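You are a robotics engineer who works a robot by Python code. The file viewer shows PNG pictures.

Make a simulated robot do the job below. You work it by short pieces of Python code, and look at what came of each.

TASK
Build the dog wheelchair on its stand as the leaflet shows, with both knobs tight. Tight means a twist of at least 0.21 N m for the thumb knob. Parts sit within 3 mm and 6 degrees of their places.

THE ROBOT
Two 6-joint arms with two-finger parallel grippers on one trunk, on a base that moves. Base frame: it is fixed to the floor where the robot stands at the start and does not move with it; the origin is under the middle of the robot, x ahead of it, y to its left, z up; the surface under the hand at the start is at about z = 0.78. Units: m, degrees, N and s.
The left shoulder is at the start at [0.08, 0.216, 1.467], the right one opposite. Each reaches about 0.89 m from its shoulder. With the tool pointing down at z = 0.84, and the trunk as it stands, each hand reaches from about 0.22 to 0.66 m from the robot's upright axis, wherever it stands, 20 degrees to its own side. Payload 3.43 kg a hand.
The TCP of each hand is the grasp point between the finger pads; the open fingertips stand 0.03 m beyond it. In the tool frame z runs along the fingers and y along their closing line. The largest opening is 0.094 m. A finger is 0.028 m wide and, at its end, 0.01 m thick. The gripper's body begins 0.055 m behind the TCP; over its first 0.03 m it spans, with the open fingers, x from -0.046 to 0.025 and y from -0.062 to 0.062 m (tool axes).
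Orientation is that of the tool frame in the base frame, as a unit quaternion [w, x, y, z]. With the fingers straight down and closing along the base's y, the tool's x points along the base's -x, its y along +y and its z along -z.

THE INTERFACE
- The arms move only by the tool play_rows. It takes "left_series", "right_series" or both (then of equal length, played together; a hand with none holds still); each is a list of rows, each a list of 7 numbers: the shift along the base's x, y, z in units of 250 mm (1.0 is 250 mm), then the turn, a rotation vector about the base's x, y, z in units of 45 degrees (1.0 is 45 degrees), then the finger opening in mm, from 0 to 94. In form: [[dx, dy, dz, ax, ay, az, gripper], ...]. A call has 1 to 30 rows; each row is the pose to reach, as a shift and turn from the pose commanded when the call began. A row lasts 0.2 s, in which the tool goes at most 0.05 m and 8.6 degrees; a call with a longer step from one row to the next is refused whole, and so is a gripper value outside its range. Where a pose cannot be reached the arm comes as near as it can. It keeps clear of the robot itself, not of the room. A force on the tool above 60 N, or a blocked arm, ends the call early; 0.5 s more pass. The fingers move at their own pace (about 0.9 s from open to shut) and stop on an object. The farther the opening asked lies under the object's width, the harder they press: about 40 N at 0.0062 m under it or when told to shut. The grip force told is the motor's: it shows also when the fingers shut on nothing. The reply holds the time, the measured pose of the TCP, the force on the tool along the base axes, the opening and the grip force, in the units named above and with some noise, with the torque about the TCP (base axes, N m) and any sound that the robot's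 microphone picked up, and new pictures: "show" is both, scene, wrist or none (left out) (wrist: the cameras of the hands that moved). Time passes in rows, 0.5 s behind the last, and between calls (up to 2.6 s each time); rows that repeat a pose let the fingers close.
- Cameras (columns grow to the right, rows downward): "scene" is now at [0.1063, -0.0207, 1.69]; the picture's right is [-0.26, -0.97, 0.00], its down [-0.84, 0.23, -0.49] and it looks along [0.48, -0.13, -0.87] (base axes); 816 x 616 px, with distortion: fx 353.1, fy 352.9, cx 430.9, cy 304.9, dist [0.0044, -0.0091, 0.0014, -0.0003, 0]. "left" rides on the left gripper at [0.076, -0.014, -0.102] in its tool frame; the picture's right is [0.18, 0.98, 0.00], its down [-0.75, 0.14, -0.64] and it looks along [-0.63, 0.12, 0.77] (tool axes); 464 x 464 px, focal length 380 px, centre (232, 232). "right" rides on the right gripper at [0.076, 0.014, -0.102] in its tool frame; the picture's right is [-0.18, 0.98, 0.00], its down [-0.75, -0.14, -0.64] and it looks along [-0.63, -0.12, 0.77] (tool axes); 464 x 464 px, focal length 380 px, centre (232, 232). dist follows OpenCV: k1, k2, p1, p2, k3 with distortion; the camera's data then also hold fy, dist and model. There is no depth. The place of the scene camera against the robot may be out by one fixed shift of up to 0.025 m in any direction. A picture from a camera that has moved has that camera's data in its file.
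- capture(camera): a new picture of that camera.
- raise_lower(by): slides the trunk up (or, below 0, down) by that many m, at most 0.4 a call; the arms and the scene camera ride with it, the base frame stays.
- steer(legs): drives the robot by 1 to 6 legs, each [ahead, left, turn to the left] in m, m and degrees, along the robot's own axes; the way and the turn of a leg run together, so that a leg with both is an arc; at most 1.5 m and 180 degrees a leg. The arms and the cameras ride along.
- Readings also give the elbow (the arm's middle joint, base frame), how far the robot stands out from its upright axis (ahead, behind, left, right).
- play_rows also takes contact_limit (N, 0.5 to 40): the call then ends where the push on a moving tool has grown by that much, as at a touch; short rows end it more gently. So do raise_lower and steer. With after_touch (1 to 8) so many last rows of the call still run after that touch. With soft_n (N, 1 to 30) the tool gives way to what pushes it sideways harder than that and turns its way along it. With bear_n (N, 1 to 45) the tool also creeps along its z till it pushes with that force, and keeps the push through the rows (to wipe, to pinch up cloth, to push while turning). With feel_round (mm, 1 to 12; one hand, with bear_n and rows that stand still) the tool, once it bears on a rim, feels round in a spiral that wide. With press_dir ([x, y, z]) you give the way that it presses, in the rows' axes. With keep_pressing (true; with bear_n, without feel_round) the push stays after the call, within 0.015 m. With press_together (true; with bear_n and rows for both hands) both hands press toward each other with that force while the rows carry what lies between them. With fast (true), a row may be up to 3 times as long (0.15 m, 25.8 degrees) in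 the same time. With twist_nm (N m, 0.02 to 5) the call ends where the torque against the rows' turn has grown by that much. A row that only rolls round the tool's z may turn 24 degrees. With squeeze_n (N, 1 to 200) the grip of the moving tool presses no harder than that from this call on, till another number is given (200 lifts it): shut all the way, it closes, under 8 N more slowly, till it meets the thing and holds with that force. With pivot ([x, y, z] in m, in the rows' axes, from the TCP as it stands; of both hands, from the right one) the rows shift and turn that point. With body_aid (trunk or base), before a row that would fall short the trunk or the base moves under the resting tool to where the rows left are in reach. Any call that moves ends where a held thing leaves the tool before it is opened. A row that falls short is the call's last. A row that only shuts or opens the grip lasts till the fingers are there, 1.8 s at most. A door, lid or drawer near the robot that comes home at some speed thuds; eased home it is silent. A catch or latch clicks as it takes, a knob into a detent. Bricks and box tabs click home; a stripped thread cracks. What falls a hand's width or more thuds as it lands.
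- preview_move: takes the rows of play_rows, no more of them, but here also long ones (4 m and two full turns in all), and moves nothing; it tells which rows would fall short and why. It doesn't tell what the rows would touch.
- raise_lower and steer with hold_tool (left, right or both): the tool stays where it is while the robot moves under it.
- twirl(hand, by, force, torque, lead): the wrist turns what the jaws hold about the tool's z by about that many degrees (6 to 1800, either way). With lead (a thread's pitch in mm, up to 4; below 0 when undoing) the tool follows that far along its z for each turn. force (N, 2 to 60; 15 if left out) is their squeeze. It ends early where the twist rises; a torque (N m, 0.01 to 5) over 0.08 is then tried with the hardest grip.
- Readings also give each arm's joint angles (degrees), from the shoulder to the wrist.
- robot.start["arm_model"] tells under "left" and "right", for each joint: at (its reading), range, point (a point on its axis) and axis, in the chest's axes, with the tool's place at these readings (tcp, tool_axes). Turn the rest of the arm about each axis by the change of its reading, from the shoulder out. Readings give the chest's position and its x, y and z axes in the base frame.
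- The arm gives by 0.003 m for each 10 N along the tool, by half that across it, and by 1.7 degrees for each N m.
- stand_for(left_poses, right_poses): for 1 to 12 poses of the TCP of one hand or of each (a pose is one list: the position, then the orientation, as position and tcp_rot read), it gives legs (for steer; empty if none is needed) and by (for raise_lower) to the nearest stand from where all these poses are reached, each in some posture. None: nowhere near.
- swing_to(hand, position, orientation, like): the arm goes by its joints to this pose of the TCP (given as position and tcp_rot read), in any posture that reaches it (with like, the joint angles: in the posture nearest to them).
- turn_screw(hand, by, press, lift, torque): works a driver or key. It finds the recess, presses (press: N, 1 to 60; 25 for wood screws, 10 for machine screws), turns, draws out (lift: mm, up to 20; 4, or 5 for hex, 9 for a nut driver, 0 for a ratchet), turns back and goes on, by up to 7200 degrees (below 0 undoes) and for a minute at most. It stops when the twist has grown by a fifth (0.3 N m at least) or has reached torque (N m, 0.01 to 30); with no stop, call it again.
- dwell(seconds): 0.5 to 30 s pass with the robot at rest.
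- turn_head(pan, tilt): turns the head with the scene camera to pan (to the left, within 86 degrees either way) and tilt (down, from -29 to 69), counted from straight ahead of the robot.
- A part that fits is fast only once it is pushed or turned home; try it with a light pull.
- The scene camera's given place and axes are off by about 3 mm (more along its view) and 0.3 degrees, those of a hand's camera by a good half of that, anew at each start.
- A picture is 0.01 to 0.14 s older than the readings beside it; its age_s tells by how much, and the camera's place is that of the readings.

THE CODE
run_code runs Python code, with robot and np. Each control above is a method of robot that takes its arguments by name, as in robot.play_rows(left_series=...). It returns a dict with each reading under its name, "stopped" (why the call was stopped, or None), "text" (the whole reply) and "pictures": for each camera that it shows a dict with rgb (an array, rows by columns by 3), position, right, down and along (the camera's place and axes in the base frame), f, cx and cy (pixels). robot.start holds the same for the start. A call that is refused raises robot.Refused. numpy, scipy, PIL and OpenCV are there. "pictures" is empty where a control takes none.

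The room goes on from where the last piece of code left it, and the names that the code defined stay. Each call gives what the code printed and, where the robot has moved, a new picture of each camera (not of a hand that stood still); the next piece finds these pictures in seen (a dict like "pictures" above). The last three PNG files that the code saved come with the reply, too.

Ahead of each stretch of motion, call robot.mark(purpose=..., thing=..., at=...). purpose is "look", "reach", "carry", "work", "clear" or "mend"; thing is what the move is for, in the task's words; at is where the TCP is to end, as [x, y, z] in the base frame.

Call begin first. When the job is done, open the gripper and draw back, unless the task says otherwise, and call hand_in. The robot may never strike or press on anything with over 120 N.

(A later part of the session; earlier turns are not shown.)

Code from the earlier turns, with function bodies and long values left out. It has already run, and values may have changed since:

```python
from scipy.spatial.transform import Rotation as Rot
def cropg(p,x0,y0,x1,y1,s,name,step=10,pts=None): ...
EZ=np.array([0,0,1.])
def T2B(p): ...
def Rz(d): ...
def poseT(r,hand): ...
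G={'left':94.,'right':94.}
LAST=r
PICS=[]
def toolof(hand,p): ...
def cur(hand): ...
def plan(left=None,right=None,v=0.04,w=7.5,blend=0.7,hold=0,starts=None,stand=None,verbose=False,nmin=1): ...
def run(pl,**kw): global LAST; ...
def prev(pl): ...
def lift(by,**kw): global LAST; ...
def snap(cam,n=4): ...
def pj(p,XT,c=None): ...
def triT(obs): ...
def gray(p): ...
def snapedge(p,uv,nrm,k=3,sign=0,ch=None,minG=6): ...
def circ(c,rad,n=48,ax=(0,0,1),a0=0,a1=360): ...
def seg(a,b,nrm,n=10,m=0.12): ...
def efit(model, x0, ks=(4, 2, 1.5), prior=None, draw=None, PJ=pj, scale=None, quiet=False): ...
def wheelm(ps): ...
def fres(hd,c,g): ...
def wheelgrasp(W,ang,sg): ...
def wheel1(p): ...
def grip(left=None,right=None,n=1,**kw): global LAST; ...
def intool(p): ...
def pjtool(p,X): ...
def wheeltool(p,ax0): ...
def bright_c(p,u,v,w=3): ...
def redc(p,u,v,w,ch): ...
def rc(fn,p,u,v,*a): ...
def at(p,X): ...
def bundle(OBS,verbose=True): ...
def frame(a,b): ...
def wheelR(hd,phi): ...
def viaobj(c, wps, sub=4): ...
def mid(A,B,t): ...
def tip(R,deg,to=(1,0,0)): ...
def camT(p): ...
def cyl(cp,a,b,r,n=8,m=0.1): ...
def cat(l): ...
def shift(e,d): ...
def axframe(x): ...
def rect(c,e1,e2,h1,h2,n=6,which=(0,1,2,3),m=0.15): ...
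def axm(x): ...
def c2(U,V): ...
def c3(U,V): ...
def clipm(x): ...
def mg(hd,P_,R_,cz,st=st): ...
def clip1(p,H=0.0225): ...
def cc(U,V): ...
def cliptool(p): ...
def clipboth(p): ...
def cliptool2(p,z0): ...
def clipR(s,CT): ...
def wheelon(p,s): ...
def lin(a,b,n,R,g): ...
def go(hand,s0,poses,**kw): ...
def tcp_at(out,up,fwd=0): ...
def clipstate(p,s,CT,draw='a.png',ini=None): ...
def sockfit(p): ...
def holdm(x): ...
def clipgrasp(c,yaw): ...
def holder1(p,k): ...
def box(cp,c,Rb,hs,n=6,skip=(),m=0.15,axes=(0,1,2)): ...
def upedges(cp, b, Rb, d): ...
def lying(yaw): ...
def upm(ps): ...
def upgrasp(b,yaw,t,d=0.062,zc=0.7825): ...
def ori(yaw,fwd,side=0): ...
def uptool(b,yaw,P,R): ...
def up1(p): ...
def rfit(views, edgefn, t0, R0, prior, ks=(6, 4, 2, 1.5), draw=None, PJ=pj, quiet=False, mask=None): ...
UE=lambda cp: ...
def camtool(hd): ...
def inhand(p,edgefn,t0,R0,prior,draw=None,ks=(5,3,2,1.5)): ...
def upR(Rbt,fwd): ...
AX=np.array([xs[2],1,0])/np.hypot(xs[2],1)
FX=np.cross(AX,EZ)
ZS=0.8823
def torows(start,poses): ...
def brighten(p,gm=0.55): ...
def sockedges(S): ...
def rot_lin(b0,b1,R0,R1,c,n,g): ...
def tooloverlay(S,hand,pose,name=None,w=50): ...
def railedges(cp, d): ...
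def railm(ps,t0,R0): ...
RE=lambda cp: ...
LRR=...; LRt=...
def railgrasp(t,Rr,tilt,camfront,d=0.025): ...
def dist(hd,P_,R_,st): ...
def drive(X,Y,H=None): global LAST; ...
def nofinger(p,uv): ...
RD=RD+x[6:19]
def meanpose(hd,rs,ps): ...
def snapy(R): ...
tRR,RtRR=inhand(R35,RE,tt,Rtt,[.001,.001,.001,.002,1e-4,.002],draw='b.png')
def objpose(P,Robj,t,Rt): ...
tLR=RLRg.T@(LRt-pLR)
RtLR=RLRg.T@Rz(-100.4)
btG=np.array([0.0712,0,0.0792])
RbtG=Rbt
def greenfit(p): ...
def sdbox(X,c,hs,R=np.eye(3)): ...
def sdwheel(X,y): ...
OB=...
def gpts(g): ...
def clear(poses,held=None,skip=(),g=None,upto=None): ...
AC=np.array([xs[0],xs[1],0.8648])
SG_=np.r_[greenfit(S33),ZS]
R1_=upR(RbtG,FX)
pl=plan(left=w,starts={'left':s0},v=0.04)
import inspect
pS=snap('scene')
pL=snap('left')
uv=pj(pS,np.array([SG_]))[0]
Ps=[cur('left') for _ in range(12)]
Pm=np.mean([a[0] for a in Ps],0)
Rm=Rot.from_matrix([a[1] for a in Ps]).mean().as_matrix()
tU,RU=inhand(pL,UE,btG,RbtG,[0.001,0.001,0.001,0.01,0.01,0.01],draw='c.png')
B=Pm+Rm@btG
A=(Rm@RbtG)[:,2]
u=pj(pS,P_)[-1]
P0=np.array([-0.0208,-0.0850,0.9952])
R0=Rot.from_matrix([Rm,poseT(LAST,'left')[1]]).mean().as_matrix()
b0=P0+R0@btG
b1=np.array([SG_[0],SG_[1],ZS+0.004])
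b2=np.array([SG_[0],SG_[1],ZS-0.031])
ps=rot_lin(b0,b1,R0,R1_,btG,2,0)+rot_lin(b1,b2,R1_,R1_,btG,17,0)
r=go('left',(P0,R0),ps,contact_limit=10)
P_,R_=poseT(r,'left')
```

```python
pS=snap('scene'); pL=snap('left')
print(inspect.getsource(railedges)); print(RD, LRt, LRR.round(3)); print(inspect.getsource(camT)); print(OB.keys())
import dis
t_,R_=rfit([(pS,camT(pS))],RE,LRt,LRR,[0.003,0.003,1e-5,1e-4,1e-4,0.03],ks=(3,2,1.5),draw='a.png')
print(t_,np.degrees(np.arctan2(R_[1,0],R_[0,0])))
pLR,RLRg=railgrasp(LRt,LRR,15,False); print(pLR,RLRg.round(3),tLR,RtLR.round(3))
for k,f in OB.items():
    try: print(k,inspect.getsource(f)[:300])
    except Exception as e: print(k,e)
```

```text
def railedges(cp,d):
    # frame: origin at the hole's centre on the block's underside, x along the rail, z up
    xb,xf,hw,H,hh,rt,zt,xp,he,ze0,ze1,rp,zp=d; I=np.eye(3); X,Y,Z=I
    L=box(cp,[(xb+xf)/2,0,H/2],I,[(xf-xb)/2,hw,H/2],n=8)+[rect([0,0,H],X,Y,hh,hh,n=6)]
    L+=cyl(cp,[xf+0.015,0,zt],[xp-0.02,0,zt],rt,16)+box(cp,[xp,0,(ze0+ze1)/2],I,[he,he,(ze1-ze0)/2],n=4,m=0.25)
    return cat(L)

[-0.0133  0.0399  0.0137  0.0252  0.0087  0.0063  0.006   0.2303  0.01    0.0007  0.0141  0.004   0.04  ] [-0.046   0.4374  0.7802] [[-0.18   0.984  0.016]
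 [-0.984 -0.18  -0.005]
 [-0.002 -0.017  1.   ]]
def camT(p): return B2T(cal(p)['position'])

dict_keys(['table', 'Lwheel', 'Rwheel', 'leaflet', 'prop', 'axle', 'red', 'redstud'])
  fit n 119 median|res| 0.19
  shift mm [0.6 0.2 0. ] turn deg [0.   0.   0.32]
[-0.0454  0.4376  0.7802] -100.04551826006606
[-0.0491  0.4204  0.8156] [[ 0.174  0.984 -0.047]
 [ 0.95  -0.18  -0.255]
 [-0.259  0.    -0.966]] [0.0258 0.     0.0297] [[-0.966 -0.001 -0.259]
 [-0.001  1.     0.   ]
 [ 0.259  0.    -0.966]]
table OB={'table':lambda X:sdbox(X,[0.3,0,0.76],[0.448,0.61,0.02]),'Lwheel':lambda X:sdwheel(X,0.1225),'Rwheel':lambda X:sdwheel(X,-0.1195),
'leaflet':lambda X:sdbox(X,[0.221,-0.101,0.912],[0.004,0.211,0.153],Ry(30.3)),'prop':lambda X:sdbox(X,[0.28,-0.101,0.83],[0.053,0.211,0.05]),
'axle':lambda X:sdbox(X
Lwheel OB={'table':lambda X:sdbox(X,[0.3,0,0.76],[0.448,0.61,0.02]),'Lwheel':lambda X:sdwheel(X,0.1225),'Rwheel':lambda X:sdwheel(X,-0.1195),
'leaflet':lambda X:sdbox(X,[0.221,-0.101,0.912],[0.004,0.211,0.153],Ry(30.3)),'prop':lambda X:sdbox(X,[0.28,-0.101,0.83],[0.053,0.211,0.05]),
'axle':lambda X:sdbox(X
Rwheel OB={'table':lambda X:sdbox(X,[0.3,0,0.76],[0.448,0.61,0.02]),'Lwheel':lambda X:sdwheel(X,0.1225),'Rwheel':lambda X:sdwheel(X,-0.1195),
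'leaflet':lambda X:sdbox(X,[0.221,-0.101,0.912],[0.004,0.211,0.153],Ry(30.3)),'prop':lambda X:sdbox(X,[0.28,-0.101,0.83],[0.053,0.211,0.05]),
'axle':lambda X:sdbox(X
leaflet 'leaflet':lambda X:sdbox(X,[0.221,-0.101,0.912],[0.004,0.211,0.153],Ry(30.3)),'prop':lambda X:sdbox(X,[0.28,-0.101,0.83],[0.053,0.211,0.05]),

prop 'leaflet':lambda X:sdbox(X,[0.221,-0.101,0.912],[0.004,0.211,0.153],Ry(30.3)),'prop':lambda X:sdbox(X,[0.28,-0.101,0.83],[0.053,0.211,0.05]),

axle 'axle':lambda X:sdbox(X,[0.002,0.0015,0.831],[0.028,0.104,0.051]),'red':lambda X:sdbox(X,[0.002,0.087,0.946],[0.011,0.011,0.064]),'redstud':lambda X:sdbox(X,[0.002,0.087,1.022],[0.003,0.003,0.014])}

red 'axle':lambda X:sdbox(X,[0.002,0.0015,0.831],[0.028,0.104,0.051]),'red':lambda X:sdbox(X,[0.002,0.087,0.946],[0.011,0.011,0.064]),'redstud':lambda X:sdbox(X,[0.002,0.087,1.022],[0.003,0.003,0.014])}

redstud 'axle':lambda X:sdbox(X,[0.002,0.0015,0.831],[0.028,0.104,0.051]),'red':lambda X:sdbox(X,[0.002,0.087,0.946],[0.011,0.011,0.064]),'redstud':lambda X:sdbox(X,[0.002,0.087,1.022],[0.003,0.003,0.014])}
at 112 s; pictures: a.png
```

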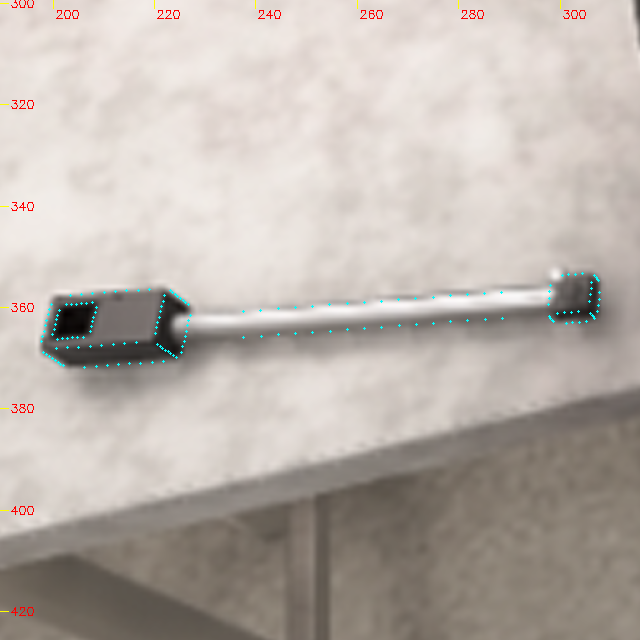

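```python
LRt=(LRt+t_)/2; LRR=Rz(0.16)@LRR
pLR,RLRg=railgrasp(LRt,LRR,15,False)
OB['green']=lambda X:sdbox(X,[0.0011,-0.0839,0.946],[0.011,0.011,0.064]); OB['greenstud']=lambda X:sdbox(X,[0.0011,-0.0839,1.022],[0.003,0.003,0.014])
Pc,Rc_=meanpose('left',[LAST],[pL]); print(Pc)
G['left']=21
w=[(Pc-Rc_[:,2]*0.03,Rc_,21,0.02),(Pc-Rc_[:,2]*0.06,Rc_,21,0.03),
   (np.array([-0.10,0.05,1.005]),mid(Rc_,RLRg,0.25),42),(np.array([-0.075,0.27,0.98]),mid(Rc_,RLRg,0.8),42),
   (pLR-RLRg[:,2]*0.10,RLRg,42),(pLR-RLRg[:,2]*0.05,RLRg,42,0.025)]
pl=plan(left=w,starts={'left':(Pc,Rc_)}); print(len(pl['left'][1])); prev(pl); clear(pl['left'][1]); clear(pl['left'][1][4:])
G['left']=0
```

```text
[-0.0235 -0.0819  0.9587]
 check left rows 23 min margin 3.4 max step 15.0 elbow z 1.04 unreach [] end q [  28.   33.    0.   52.   12.  -95. -129.]
23
every row is in reach
 clearance {('hand', 'Rwheel'): (0.0041, 0), ('hand', 'green'): (-0.0024, 0)}
 clearance {}
at 112 s; pictures: scene
```

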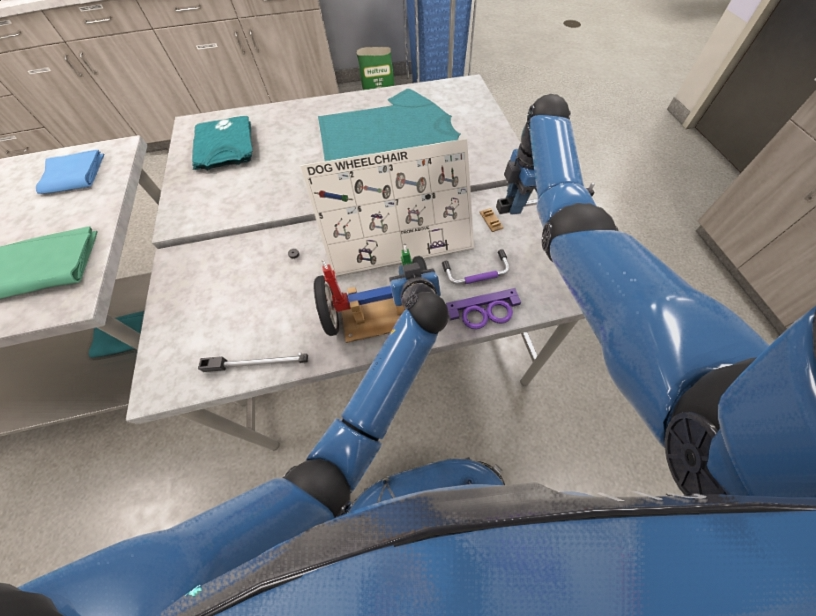

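```python
ps=pl['left'][1]
robot.mark(purpose='clear',thing='green upright',at=list(map(float,T2B(ps[3][0]))))
G['left']=0
r=go('left',(Pc,Rc_),[(Pc,Rc_,21)]+ps[:4])
robot.mark(purpose='reach',thing='left side rail',at=list(map(float,T2B(pLR))))
r=go('left',ps[3],ps[4:])
pS=snap('scene'); pL=snap('left')
t1,R1=rfit([(pL,camT(pL))],RE,LRt,LRR,[0.003,0.003,1e-5,1e-4,1e-4,0.03],draw='a.png',mask=nofinger)
print(t1,np.degrees(np.arctan2(R1[1,0],R1[0,0])), toolof('left',pL)[0], ps[-1][0])
uv=pj(pS,np.array([AC]))[0]
cropg(pS,uv[0]-70,uv[1]-70,uv[0]+70,uv[1]+50,7,'b.png')
```

```text
t 114.5 stopped None stand [-0.5889  0.0035  0.6     1.4048]
  left [-0.0747 -0.0607  0.9911] z [ 0.805 -0.055 -0.59 ] x [-0.586  0.076 -0.807] F [-0.6 -0.5  0.9] M [ 0.02 -0.06  0.03] w 0.0254 0.1 q [-45.2, 4.6, 0.0, 103.8, -34.9, -66.9, 40.3]
left joints allow a turn about the tool's z of: [210.0, -130.0]
t 118.7 stopped None stand [-0.5889  0.0035  0.6     1.4052]
  left [-0.0463  0.4316  0.8617] z [-0.047 -0.255 -0.966] x [ 0.169  0.951 -0.259] F [ 0.1  0.7 -0.4] M [ 0.01  0.   -0.01] w 0.0422 0.0 q [28.7, 33.0, 0.0, 52.7, 11.6, -95.3, -129.3]
left joints allow a turn about the tool's z of: [40.0, -300.0]
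  fit n 119 median|res| 0.22
  shift mm [ 0.5  1.9 -0. ] turn deg [ 0.   -0.   -0.08]
[-0.0452  0.4393  0.7802] -100.29291574753321 [-0.0467  0.4341  0.8634] [-0.0465  0.4333  0.8639]
at 119 s; pictures: scene, left, a.png, b.png
```

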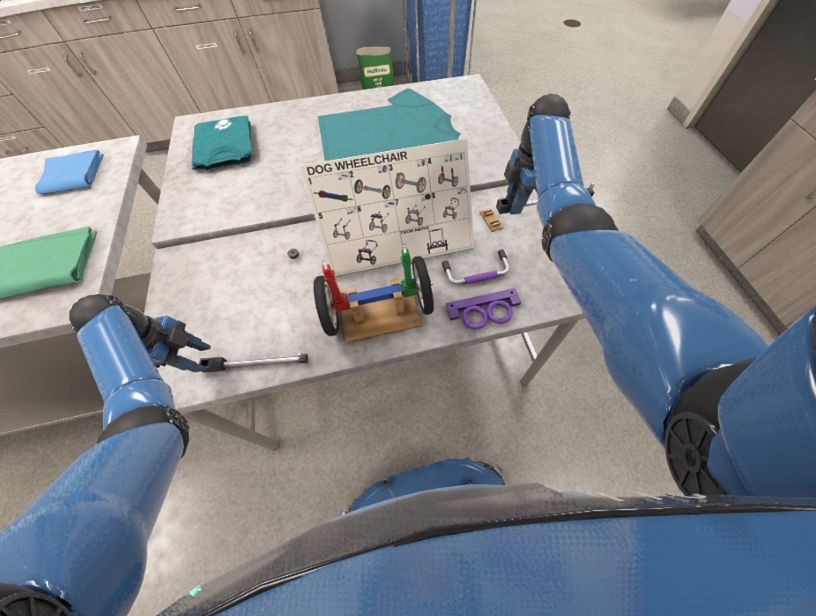

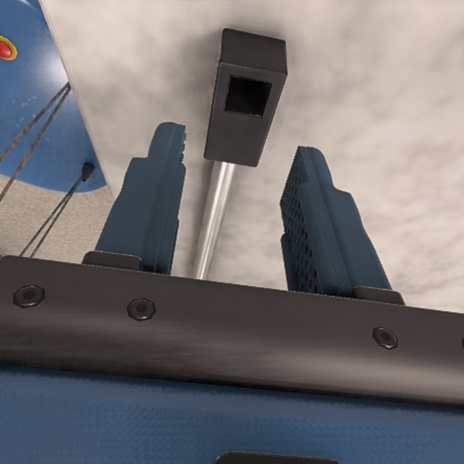

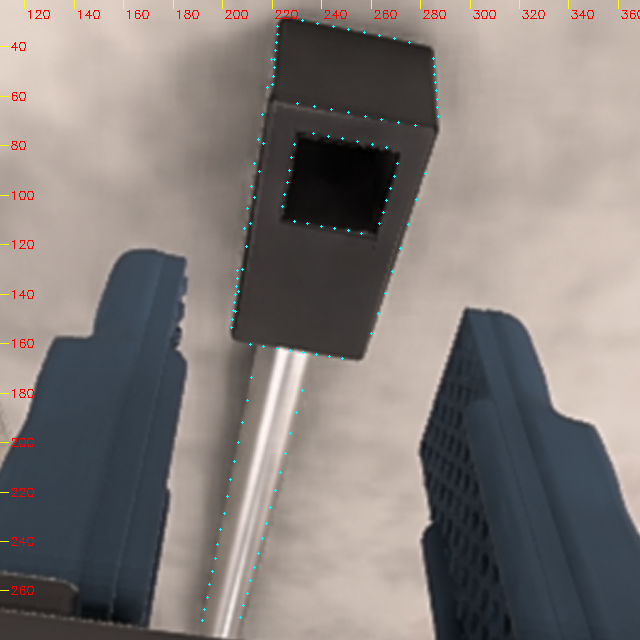

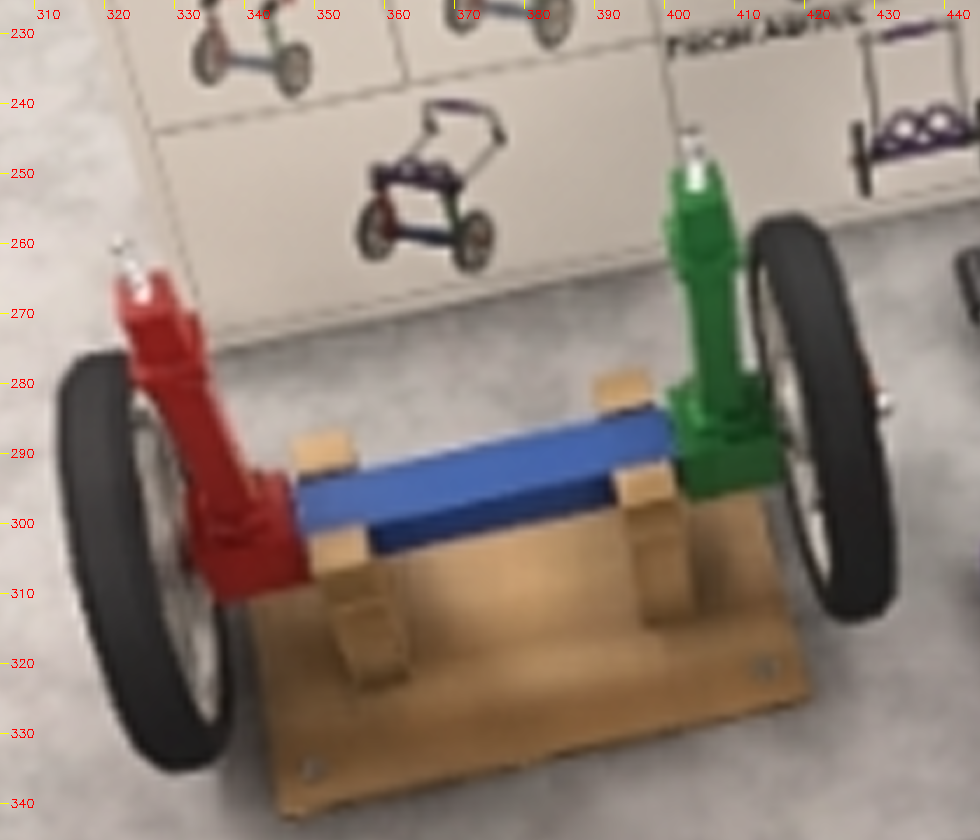

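```python
P0,R0=toolof('left',pL)
pg,Rg=railgrasp(t1,R1,15,False); print(pg,P0)
ps=[(P0+(pg-P0)*t,mid(R0,Rg,min(1,2*t)),42) for t in (0.3,0.58,0.8,0.94,1.0)]
robot.mark(purpose='reach',thing='left side rail',at=list(map(float,T2B(pg))))
r=go('left',(P0,R0),ps)
if not r['stopped'] and abs(r['left_ft_force'][2])<4:
    r=grip(left=0)
pL=snap('left')
Pt,Rt_=toolof('left',pL)
tL0=Rt_.T@(t1-Pt); RL0=Rt_.T@R1; print(tL0,tLR)
tLR2,RtLR2=inhand(pL,RE,tLR,RtLR,[0.002,0.002,0.002,0.02,0.02,0.02],draw='a.png'); print(tLR2,RtLR2.round(3))
```

```text
[-0.0483  0.4224  0.8156] [-0.0467  0.4341  0.8634]
t 120.7 stopped None stand [-0.5889  0.0035  0.6     1.4052]
  left [-0.0466  0.4188  0.8131] z [-0.045 -0.256 -0.966] x [ 0.168  0.951 -0.26 ] F [-0.1 -0.4  0.5] M [-0.04 -0.04  0.01] w 0.0422 0.0 q [27.7, 35.2, 0.0, 39.6, 11.8, -84.3, -130.4]
left joints allow a turn about the tool's z of: [40.0, -300.0]
t 121.9 stopped None stand [-0.5889  0.0035  0.6     1.4052]
  left [-0.0467  0.419   0.8134] z [-0.044 -0.255 -0.966] x [ 0.168  0.951 -0.258] F [0.4 0.6 1.4] M [-0.1   0.02  0.04] w 0.0273 40.4 q [27.7, 35.2, 0.0, 39.7, 11.7, -84.4, -130.4]
left joints allow a turn about the tool's z of: [40.0, -300.0]
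[ 0.0264 -0.0019  0.0278] [0.0258 0.     0.0297]
  fit n 67 median|res| 0.16
  shift mm [-0.5 -0.2 -1.5] turn deg [0.59 0.75 0.09]
[ 0.0254 -0.0002  0.0282] [[-0.962 -0.002 -0.271]
 [-0.005  1.     0.009]
 [ 0.271  0.01  -0.962]]
at 122 s; pictures: scene, left, a.png
```

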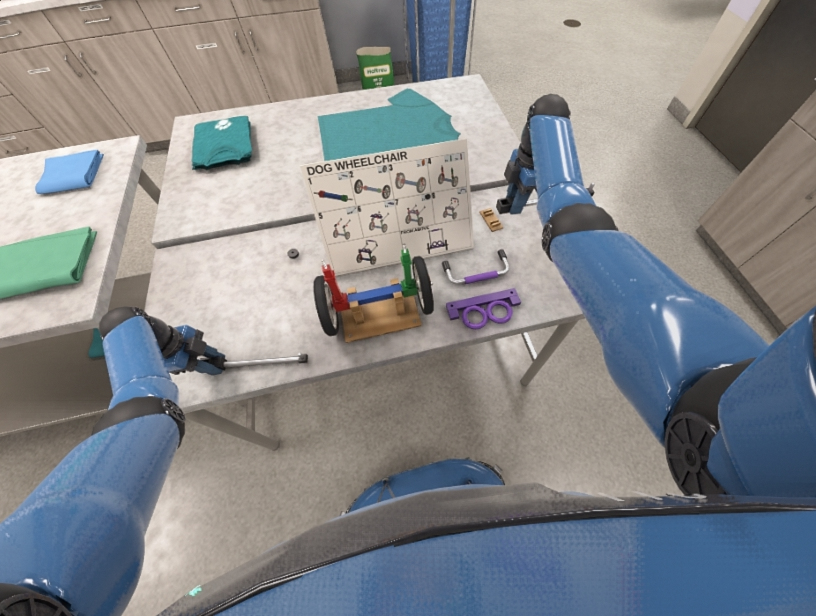

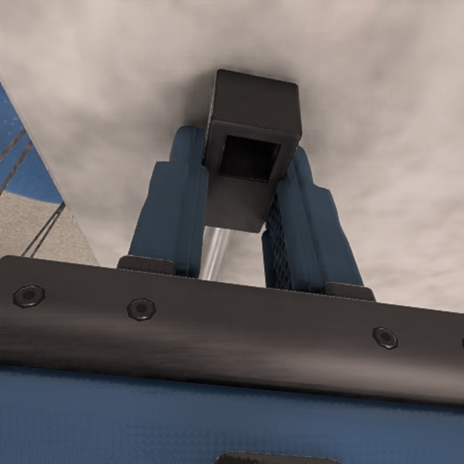

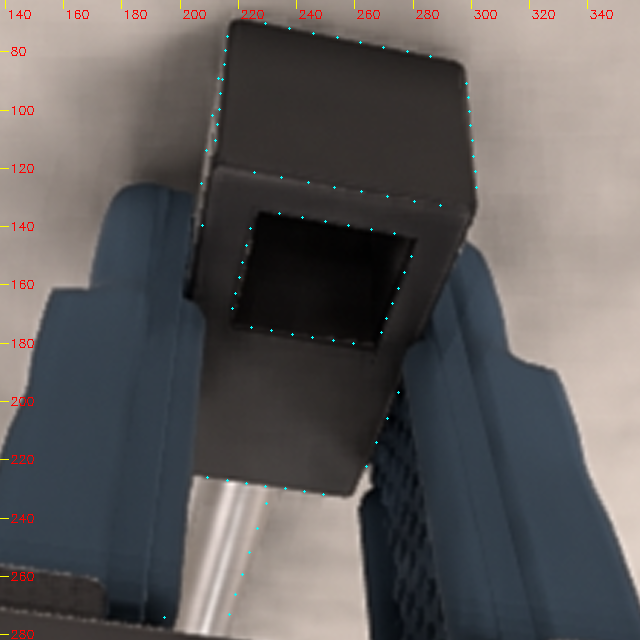

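```python
robot.mark(purpose='carry',thing='left side rail',at=list(map(float,T2B(poseT(LAST,'left')[0]+[0,0,0.097]))))
r=lift(0.097)
pL=snap('left'); pR=snap('right'); pS=snap('scene')
tLR3,RtLR3=inhand(pL,RE,tLR2,RtLR2,[0.002,0.002,0.002,0.02,0.02,0.02],draw='a.png'); print(tLR3,RtLR3.round(3))
tRR3,RtRR3=inhand(pR,RE,tRR,RtRR,[0.002,0.002,0.002,0.02,0.02,0.02],draw='b.png'); print(tRR3,RtRR3.round(3))
```

```text
t 123.7 stopped None stand [-0.5889  0.0035  0.6     1.5016]
  left [-0.0486  0.4199  0.9089] z [-0.046 -0.253 -0.966] x [ 0.168  0.952 -0.257] F [ 0.4 -0.1 -0.7] M [ 0.1  -0.03  0.02] w 0.0273 39.9 q [27.7, 35.1, 0.0, 39.8, 11.7, -84.4, -130.3]
  right [ 0.0994 -0.3801  1.097 ] z [ 0.001  0.105 -0.995] x [-0.023 -0.994 -0.105] F [-1.  -0.7 -1.3] M [ 0.01  0.   -0.01] w 0.0273 39.9 q [17.8, 54.0, 0.0, 39.8, 5.8, -95.5, -105.5]

  fit n 62 median|res| 0.08
  shift mm [ 0.  -0.1 -0.1] turn deg [ 0.04  0.02 -0.  ]
[ 0.0254 -0.0003  0.0282] [[-0.962 -0.002 -0.272]
 [-0.005  1.     0.01 ]
 [ 0.272  0.011 -0.962]]
  fit n 48 median|res| 0.12
  shift mm [ 0.2 -0.3  0. ] turn deg [0.34 0.47 0.2 ]
[-0.0243 -0.0001  0.0346] [[ 0.994  0.004 -0.112]
 [ 0.005 -1.     0.006]
 [-0.112 -0.006 -0.994]]
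at 124 s; pictures: scene, right, left, a.png, b.png
```

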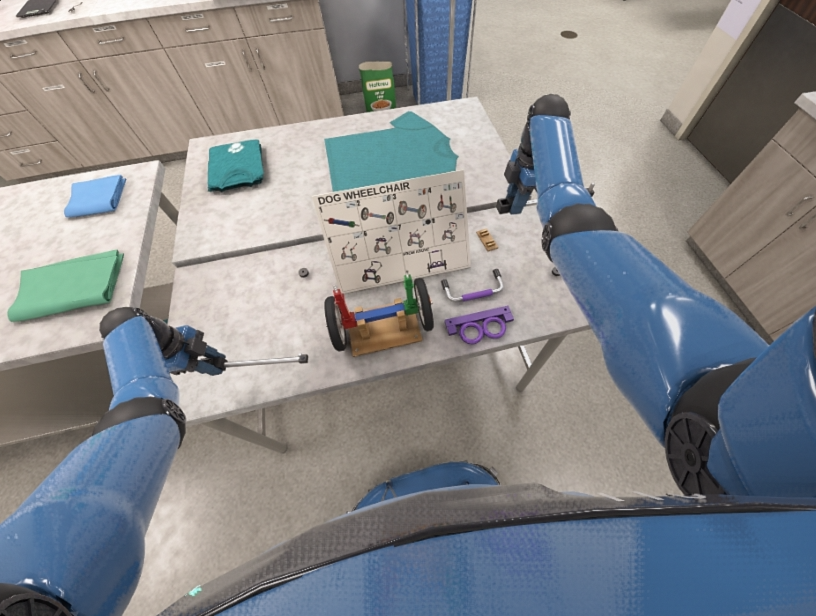

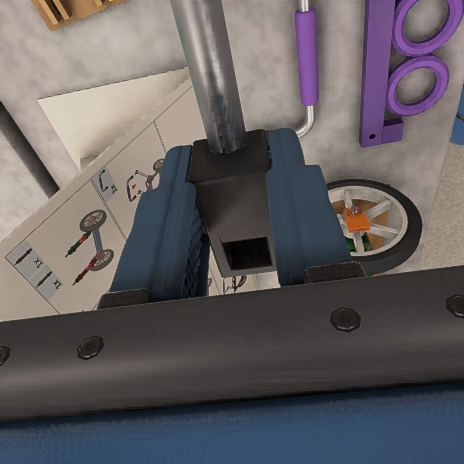

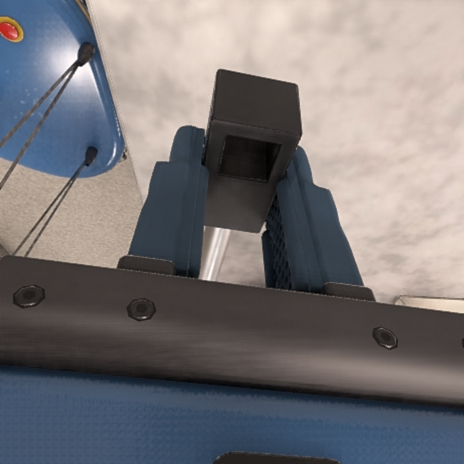

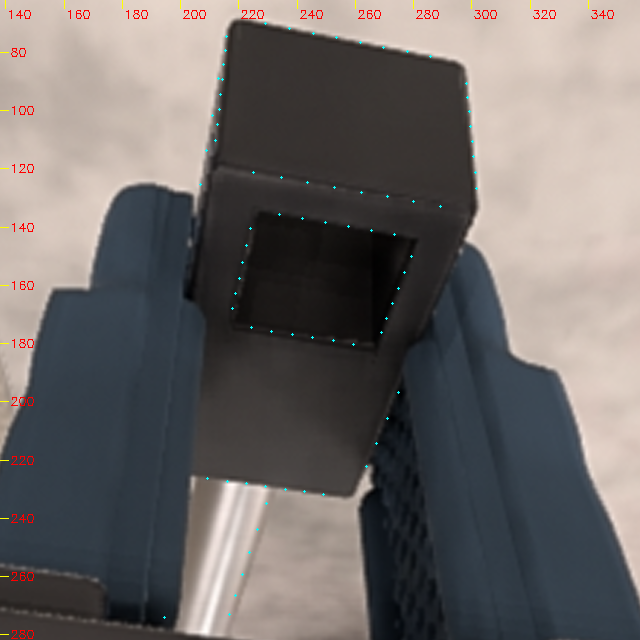

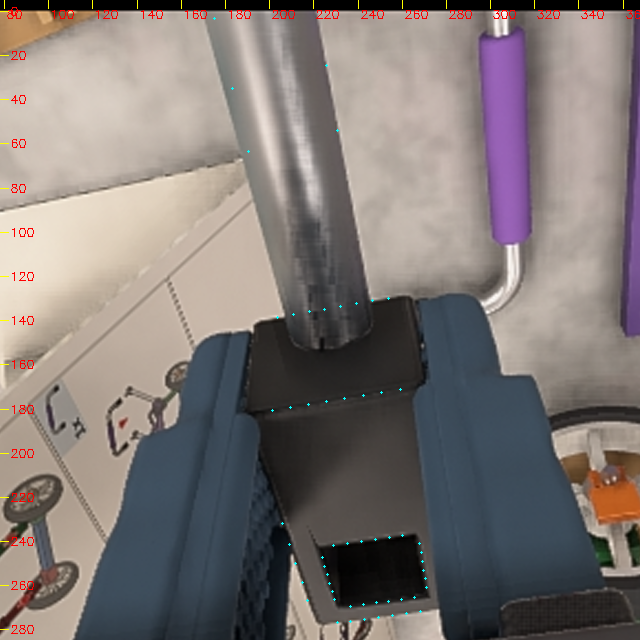

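```python
print([(i,p['cam'],p['t']) for i,p in enumerate(PICS)][-12:])
S119=[p for p in PICS if p['cam']=='scene' and abs(p['t']-118.7)<0.3][-1]
RO=np.stack([FX,AX/np.linalg.norm(AX),EZ],1); print(RO)
res={}
for nm,c in (('red',[0.0022,0.087]),('green',[0.0011,-0.0839])):
    for vs in ([S119],[pS],[S119,pS]):
        t_,R_=rfit([(p,camT(p)) for p in vs],UE,[c[0],c[1],ZS-0.0287],RO,[0.003,0.003,1e-5,1e-5,1e-5,1e-5],ks=(2,1.5,1.5),draw=nm+'.png' if len(vs)==2 else None,quiet=True)
        print(nm,t_.round(4))
    res[nm]=t_
```

```text
Traceback (most recent call last):
  File "code92", line 2, in <module>
    print([(i,p['cam'],p['t']) for i,p in enumerate(PICS)][-12:])
                       ~^^^^^
KeyError: 't'
at 124 s; pictures: none, as the robot has not moved
```

```python
print([(i,p['cam'],p.get('t')) for i,p in enumerate(PICS)][-12:])
S119=[p for p in PICS if p['cam']=='scene' and abs(p.get('t',0)-118.7)<0.3][-1]
RO=np.stack([FX,AX/np.linalg.norm(AX),EZ],1); print(RO)
res={}
for nm,c in (('red',[0.0022,0.087]),('green',[0.0011,-0.0839])):
    for vs in ([S119],[pS],[S119,pS]):
        t_,R_=rfit([(p,camT(p)) for p in vs],UE,[c[0],c[1],ZS-0.0287],RO,[0.003,0.003,1e-5,1e-5,1e-5,1e-5],ks=(2,1.5,1.5),draw=nm+'.png' if len(vs)==2 else None,quiet=True)
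        print(nm,t_.round(4))
    res[nm]=t_
```

```text
[(71, 'right', 102.1), (72, 'left', 102.1), (73, 'scene', 107.4), (74, 'left', 107.4), (75, 'scene', 111.5), (76, 'left', 111.5), (77, 'scene', 118.7), (78, 'left', 118.7), (79, 'left', 121.9), (80, 'left', 123.7), (81, 'right', 123.7), (82, 'scene', 123.7)]
[[ 1.      0.0072  0.    ]
 [-0.0072  1.      0.    ]
 [ 0.      0.      1.    ]]
red [0.0033 0.0868 0.8536]
red [0.0024 0.0866 0.8536]
red [0.003  0.0867 0.8536]
green [ 0.0018 -0.0839  0.8536]
green [ 0.0017 -0.0835  0.8536]
green [ 0.0017 -0.0838  0.8536]
at 124 s; pictures: red.png, green.png
```

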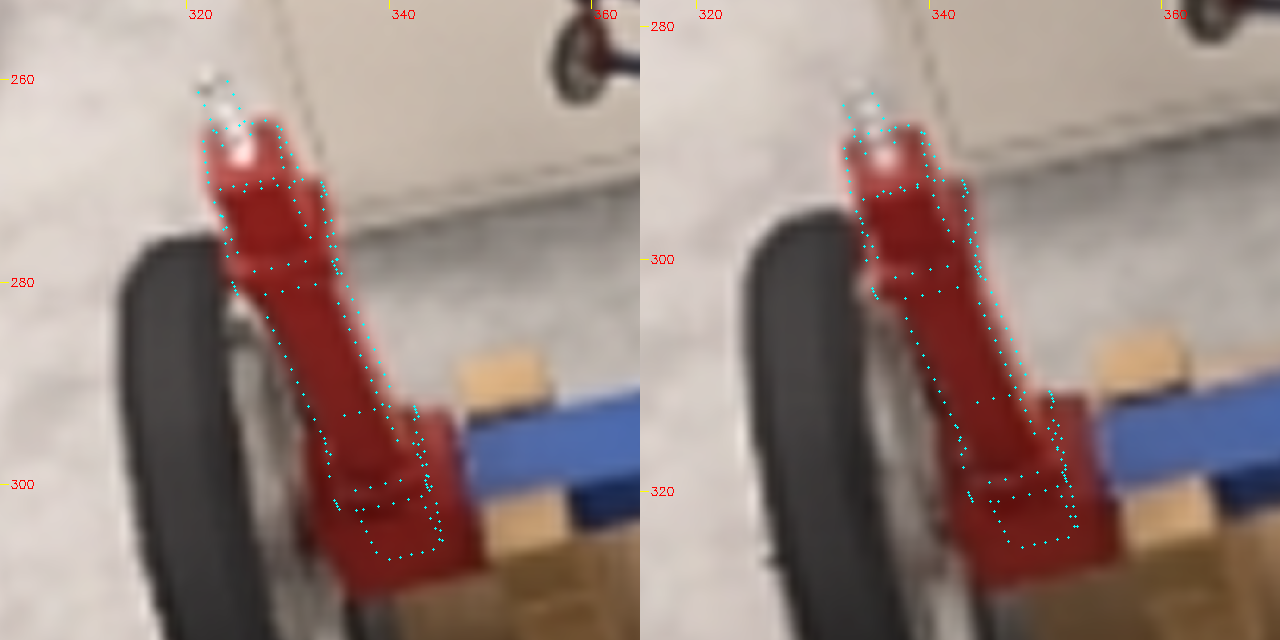

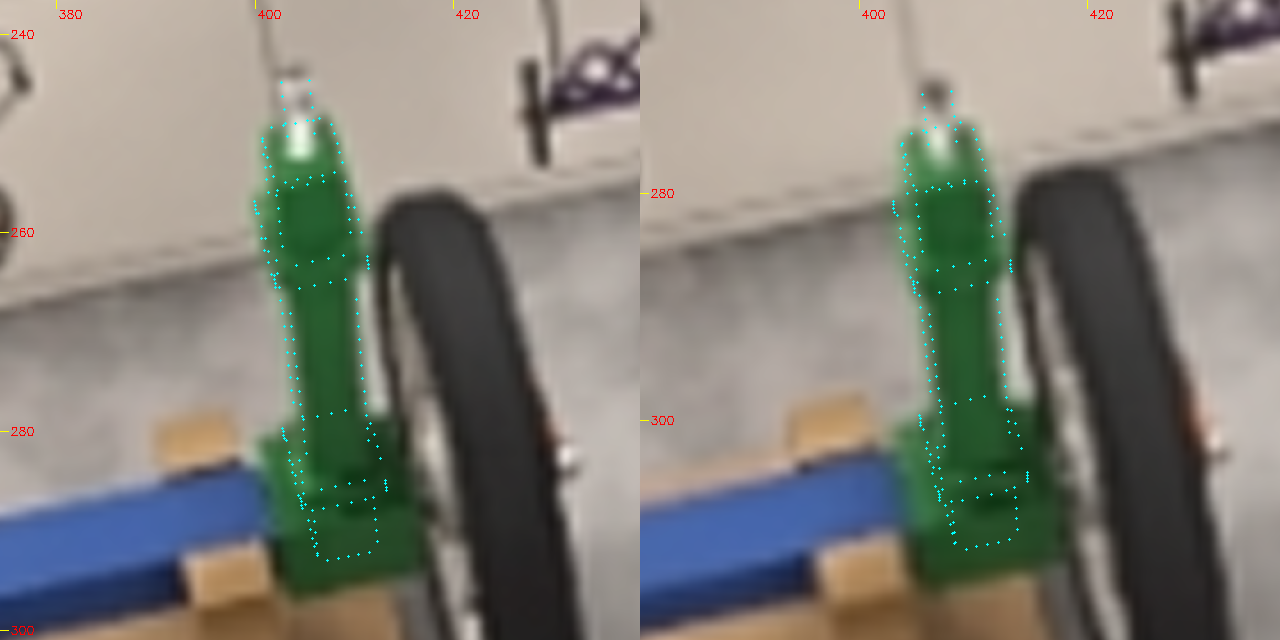

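```python
UR=np.array([0.0027,0.0867]); UG=np.array([0.0015,-0.0838])
tLR,RtLR=tLR3,RtLR3; tRR=(tRR+tRR3)/2; RtRR=mid(RtRR,RtRR3,0.6)
RP=np.array([[x,y,z] for x in (-0.0133,0.013,0.04) for y in (-0.0137,0.0137) for z in (0,0.025)]+[[x,y,z] for x in np.linspace(0.05,0.22,18) for y,z in ((0,0),(0.006,0.006),(-0.006,0.006))]+[[x,y,z] for x in (0.22,0.24) for y in (-0.01,0.01) for z in (0,0.014)]+[[0.23,0,0.04]])
sL=meanpose('left',[LAST],[pL]); sR=meanpose('right',[LAST],[pR])
bL=sL[0]+sL[1]@tLR; bR=sR[0]+sR[1]@tRR; print(bL,bR)
RLp=RO@RtLR.T; RRp=RO@RtRR.T
wl=viaobj(tLR,[(bL,sL[1],0),(np.array([-0.04,0.37,0.97]),mid(sL[1],RLp,0.4),0),(np.array([-0.025,0.25,1.045]),mid(sL[1],RLp,0.85),0),(np.array([-0.002,0.13,1.058]),RLp,0),(np.r_[UR,1.052],RLp,0,0.025),(np.r_[UR,1.044],RLp,0,0.012)],sub=3)
wr=viaobj(tRR,[(bR,sR[1],0),(np.array([0.04,-0.27,1.06]),mid(sR[1],RRp,0.55),0),(np.array([0.003,-0.13,1.058]),RRp,0),(np.r_[UG,1.052],RRp,0,0.025),(np.r_[UG,1.044],RRp,0,0.012)],sub=3)
pl=plan(left=wl,right=wr,starts={'left':sL,'right':sR}); prev(pl)
clear(pl['left'][1],RP@RtLR.T+tLR,g=27); clear(pl['right'][1],RP@RtRR.T+tRR,g=27)
for a,b in zip(pl['left'][1],pl['right'][1]): print(a[0],b[0])
```

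```text
[-0.045   0.4362  0.8762] [ 0.1001 -0.3521  1.0662]
 check left rows 19 min margin 14.1 max step 9.8 elbow z 1.17 unreach [] end q [-16.  25.   0.  87.  -5. -97.  14.]
 check right rows 19 min margin 2.5 max step 5.2 elbow z 1.24 unreach [] end q [ -12.   39.    0.   65.    1. -109. -166.]
every row is in reach
 clearance {('held', 'Lwheel'): (0.026, 4), ('hand', 'redstud'): (0.0167, 18), ('held', 'redstud'): (0.0163, 18)}
 clearance {('hand', 'greenstud'): (0.0175, 18), ('held', 'greenstud'): (0.0166, 18)}
[-0.0467  0.4152  0.9155] [ 0.0981 -0.3765  1.0977]
[-0.044   0.4042  0.9309] [ 0.094  -0.3667  1.097 ]
[-0.041   0.3925  0.9478] [ 0.0894 -0.3558  1.0962]
[-0.038   0.3811  0.9646] [ 0.0848 -0.3447  1.0954]
[-0.0351  0.3698  0.9814] [ 0.0801 -0.3332  1.0947]
[-0.0321  0.3577  0.9975] [ 0.0752 -0.3214  1.0939]
[-0.0286  0.3427  1.0115] [ 0.0701 -0.3093  1.0931]
[-0.0247  0.3254  1.0238] [ 0.065  -0.296   1.0923]
[-0.0209  0.3079  1.0358] [ 0.0603 -0.279   1.0917]
[-0.0172  0.2904  1.0477] [ 0.0561 -0.2571  1.0913]
[-0.0138  0.2731  1.0597] [ 0.0519 -0.2332  1.091 ]
[-0.0102  0.2543  1.071 ] [ 0.0474 -0.209   1.0907]
[-0.0051  0.2281  1.0795] [ 0.0426 -0.1846  1.0904]
[0.002  0.1935 1.0847] [ 0.0377 -0.1602  1.09  ]
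[0.0091 0.1573 1.0885] [ 0.0333 -0.1365  1.0892]
[0.0147 0.1256 1.0897] [ 0.0309 -0.1145  1.0873]
[0.0178 0.102  1.0869] [ 0.03   -0.0963  1.0838]
[0.0192 0.0894 1.0808] [ 0.0296 -0.0862  1.0782]
[0.0195 0.0866 1.078 ] [ 0.0295 -0.0837  1.0757]
at 124 s; pictures: scene
```

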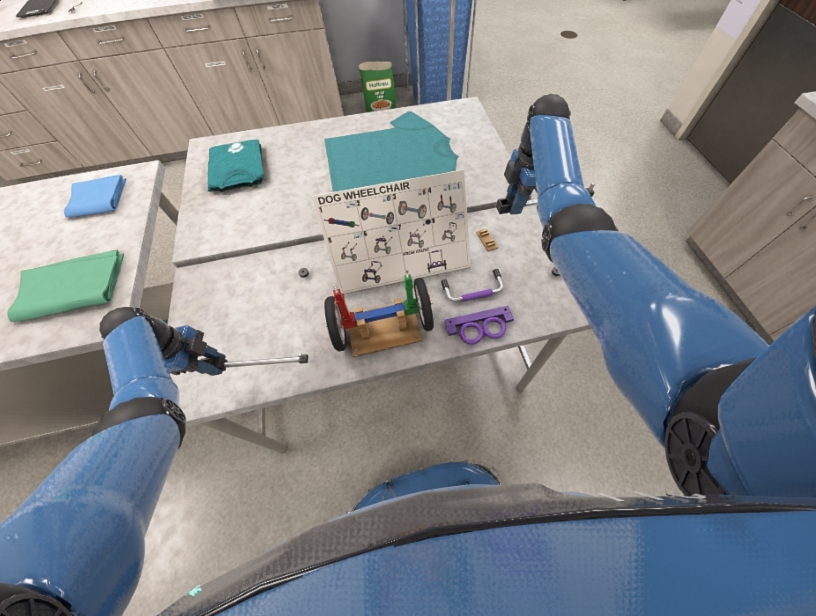

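```python
robot.mark(purpose='carry',thing='side rails',at=list(map(float,T2B(pl['left'][1][-1][0]))))
r=run(pl)
pL=snap('left'); pR=snap('right'); pS=snap('scene')
sL=meanpose('left',[LAST],[pL]); sR=meanpose('right',[LAST],[pR])
print('L',sL[0]+sL[1]@tLR,Rot.from_matrix(sL[1]@RtLR@RO.T).as_rotvec(degrees=True)); print('R',sR[0]+sR[1]@tRR,Rot.from_matrix(sR[1]@RtRR@RO.T).as_rotvec(degrees=True))
t_,R_=rfit([(pL,camT(pL))],UE,[*UR,ZS-0.0287],RO,[0.003,0.003,1e-5,1e-5,1e-5,1e-5],draw='a.png'); print(t_)
a,b=toolof('left',pL); print('cam-based hole',a+b@tLR)
```

```text
t 127.7 stopped None stand [-0.5889  0.0035  0.6     1.5016]
  left [0.0193 0.0883 1.077 ] z [ 0.271  0.004 -0.963] x [-0.963  0.008 -0.271] F [ 0.1 -0.3 -0.6] M [0.02 0.07 0.  ] w 0.0273 39.9 q [-16.0, 24.5, 0.0, 88.2, -4.4, -97.5, 14.0]
  right [ 0.03   -0.0835  1.0772] z [-0.109 -0.001 -0.994] x [ 0.994 -0.003 -0.109] F [-1.   0.1 -0.6] M [0.01 0.01 0.  ] w 0.0273 40.3 q [-12.5, 38.6, 0.0, 65.2, 1.4, -110.0, -166.3]
left joints allow a turn about the tool's z of: [180.0, -150.0] | right joints allow a turn about the tool's z of: [330.0, 0.0]
L [0.0022 0.0884 1.0438] [-0.2645  0.0064 -0.248 ]
R [ 0.0012 -0.0833  1.0456] [0.1083 0.0906 0.0216]
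  fit n 47 median|res| 0.32
  shift mm [0.5 0.3 0. ] turn deg [-0. -0. -0.]
[0.0032 0.087  0.8536]
cam-based hole [0.002  0.0884 1.0446]
at 128 s; pictures: scene, right, left, a.png
```

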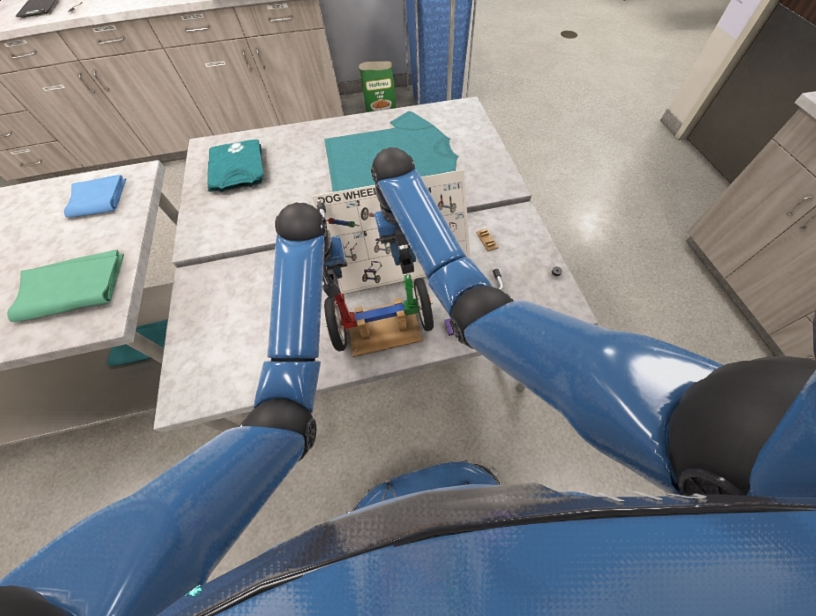

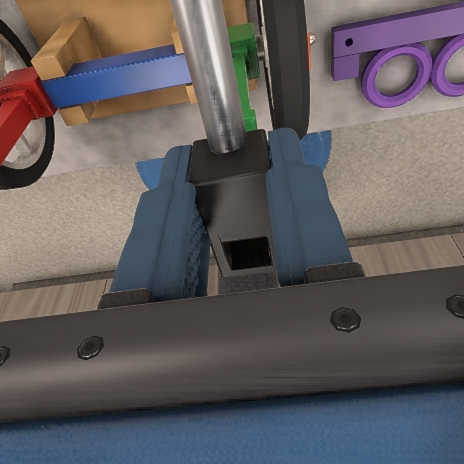

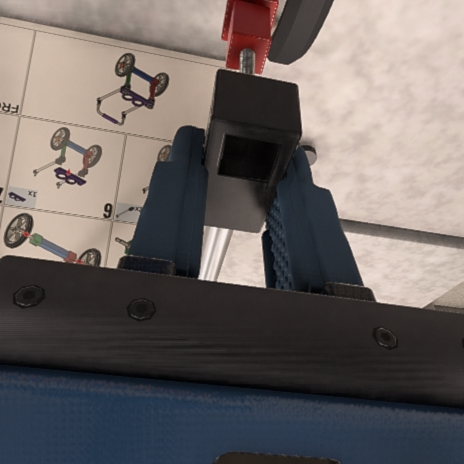

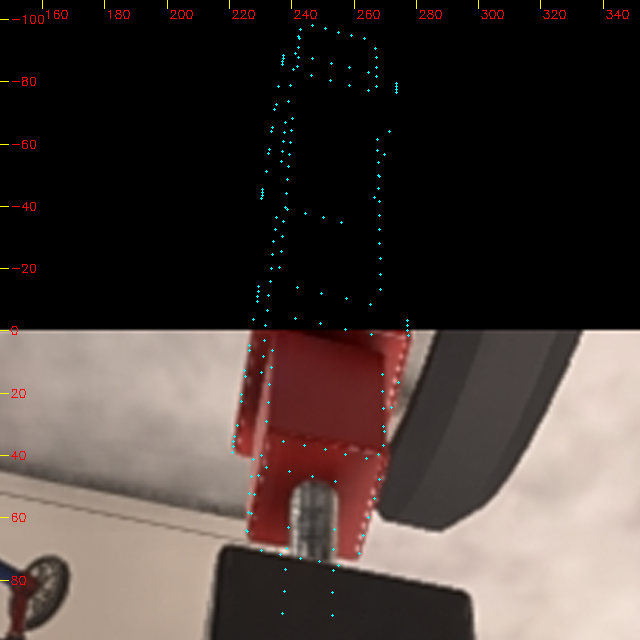

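```python
t_,R_=rfit([(pR,camT(pR))],UE,[*UR,ZS-0.0287],RO,[0.003,0.003,1e-5,1e-5,1e-5,1e-5],draw='a.png'); print('red in right cam',t_)
a,b=toolof('right',pR); print('cam-based hole R',a+b@tRR)
b0=sL[0]+sL[1]@tLR; tg=np.array([0.0031,0.0869])
ps=rot_lin(b0,np.r_[tg,1.034],sL[1],RLp,tLR,2,0)+rot_lin(np.r_[tg,1.034],np.r_[tg,1.014],RLp,RLp,tLR,4,0)+rot_lin(np.r_[tg,1.014],np.r_[tg,0.981],RLp,RLp,tLR,13,0)
robot.mark(purpose='work',thing='left side rail',at=list(map(float,T2B(ps[-1][0]))))
r=go('left',sL,ps,contact_limit=9)
P_,R_=poseT(r,'left'); print('hole',P_+R_@tLR)
```

```text
fit n 41 median|res| 0.11
  shift mm [-1.5  3.1  0. ] turn deg [ 0. -0.  0.]
red in right cam [0.0012 0.0898 0.8536]
cam-based hole R [ 0.0005 -0.083   1.0458]
t 132.3 stopped stopped in row 19 (left hand): the force on the tool changed by as much as was asked; the commanded pose now lies on the row's line, as far along as the tool got stand [-0.5888  0.0035  0.6     1.5016]
  left [0.0208 0.0865 1.0198] z [ 0.268  0.012 -0.963] x [-0.964  0.005 -0.268] F [-1.8  0.8  2.7] M [-0.01  0.22 -0.09] w 0.0273 40.0 q [-16.4, 23.2, 0.0, 79.6, -4.9, -88.1, 15.3]
left joints allow a turn about the tool's z of: [180.0, -150.0] | stopped in row 19 (left hand): the force on the tool changed by as much as was asked; the commanded pose now lies on the row's line, as far along as the tool got
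hole [0.0039 0.0866 0.9859]
at 132 s; pictures: scene, left, a.png
```

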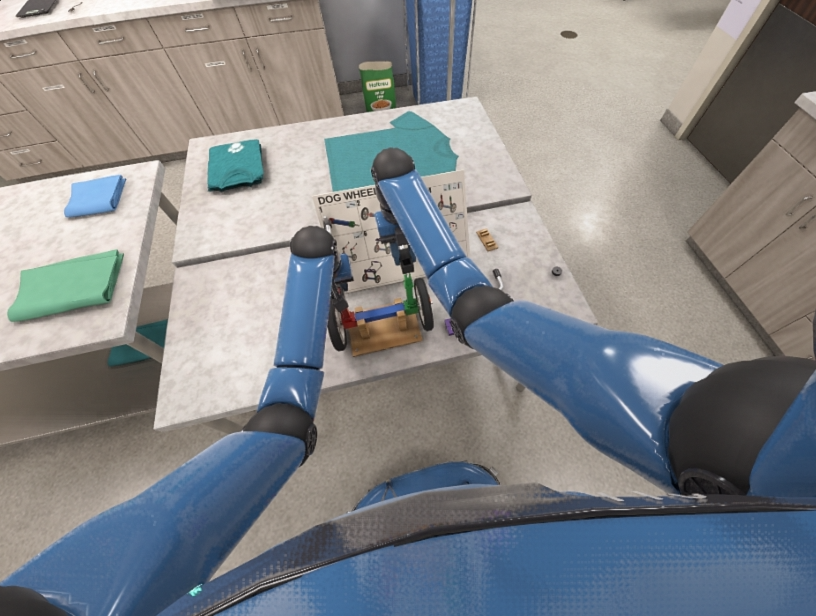

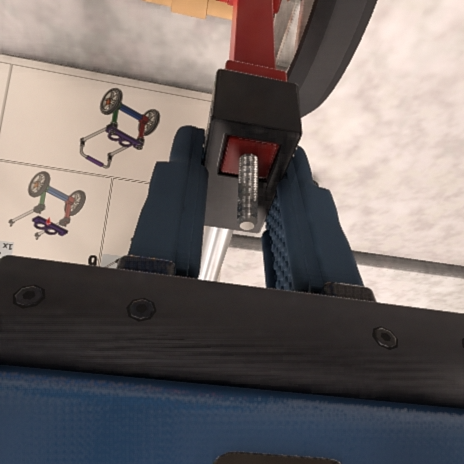

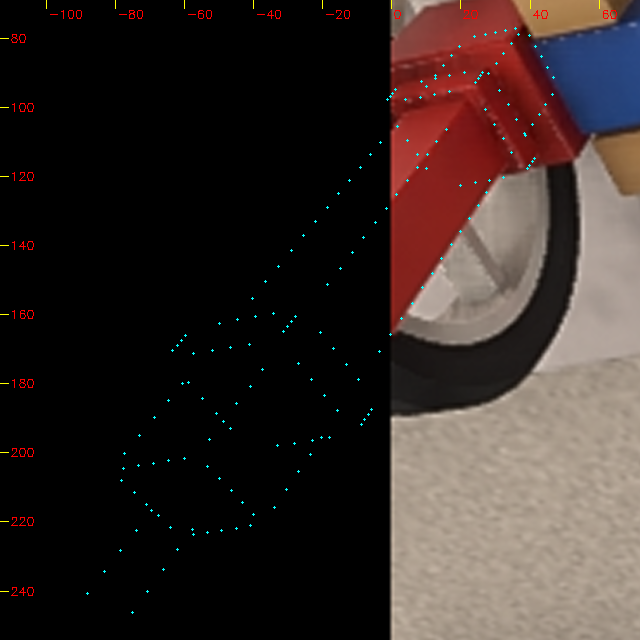

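```python
print(LAST['text'])
pL=snap('left'); pS=snap('scene')
cropg(brighten(pL),190,30,330,240,5,'a.png')
tL4,RL4=inhand(pL,RE,tLR,RtLR,[0.002,0.002,0.002,0.02,0.02,0.02],draw='b.png'); print(tL4)
a,b=toolof('left',pL); print(a+b@tL4)
```

```text
clock: 132.3
left_position: [0.6228, 0.0377, 1.0198]
left_tcp_rot: [0.134, 0.178, 0.975, -0.018]
left_ft_force: [-1.4, 1.4, 2.7]
left_wrist_torque: [0.07, 0.21, -0.09]
left_grip_width: 0.0273
left_grasp_force: 40.0
left_joint angles: [-16.4, 23.2, 0.0, 79.6, -4.9, -88.1, 15.3]
left_elbow: [0.3137, 0.2409, 1.1842]
right_position: [0.5717, -0.1245, 1.0768]
right_tcp_rot: [-0.009, 0.982, -0.18, -0.054]
right_ft_force: [0.4, -0.8, 0.0]
right_wrist_torque: [0.03, 0.03, 0.03]
right_grip_width: 0.0273
right_grasp_force: 39.9
right_joint angles: [-12.5, 38.5, 0.0, 65.2, 1.4, -109.9, -166.3]
right_elbow: [0.2777, -0.0872, 1.2425]
left joints allow a turn about the tool's z of: [180.0, -150.0]
trunk travel left (down, up): [-0.833, 0.007]
robot x, y, heading: [0.0227, 0.1735, -19.9]
stands out: [0.732, 0.404, 0.382, 0.36]
chest position: [0.0222, 0.1728, 1.5016]
chest axes: [[0.94, -0.3413, -0.0003], [0.3413, 0.94, -0.0001], [0.0003, 0.0, 1.0]]
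head pan, tilt: [-15.2, 60.4]
stopped in row 19 (left hand): the force on the tool changed by as much as was asked; the commanded pose now lies on the row's line, as far along as the tool got
  fit n 64 median|res| 0.13
  shift mm [-0.   0.3 -0.1] turn deg [-1.01  0.25 -0.43]
[ 0.0253 -0.      0.0281]
[0.0031 0.0855 0.9852]
at 132 s; pictures: a.png, b.png
```

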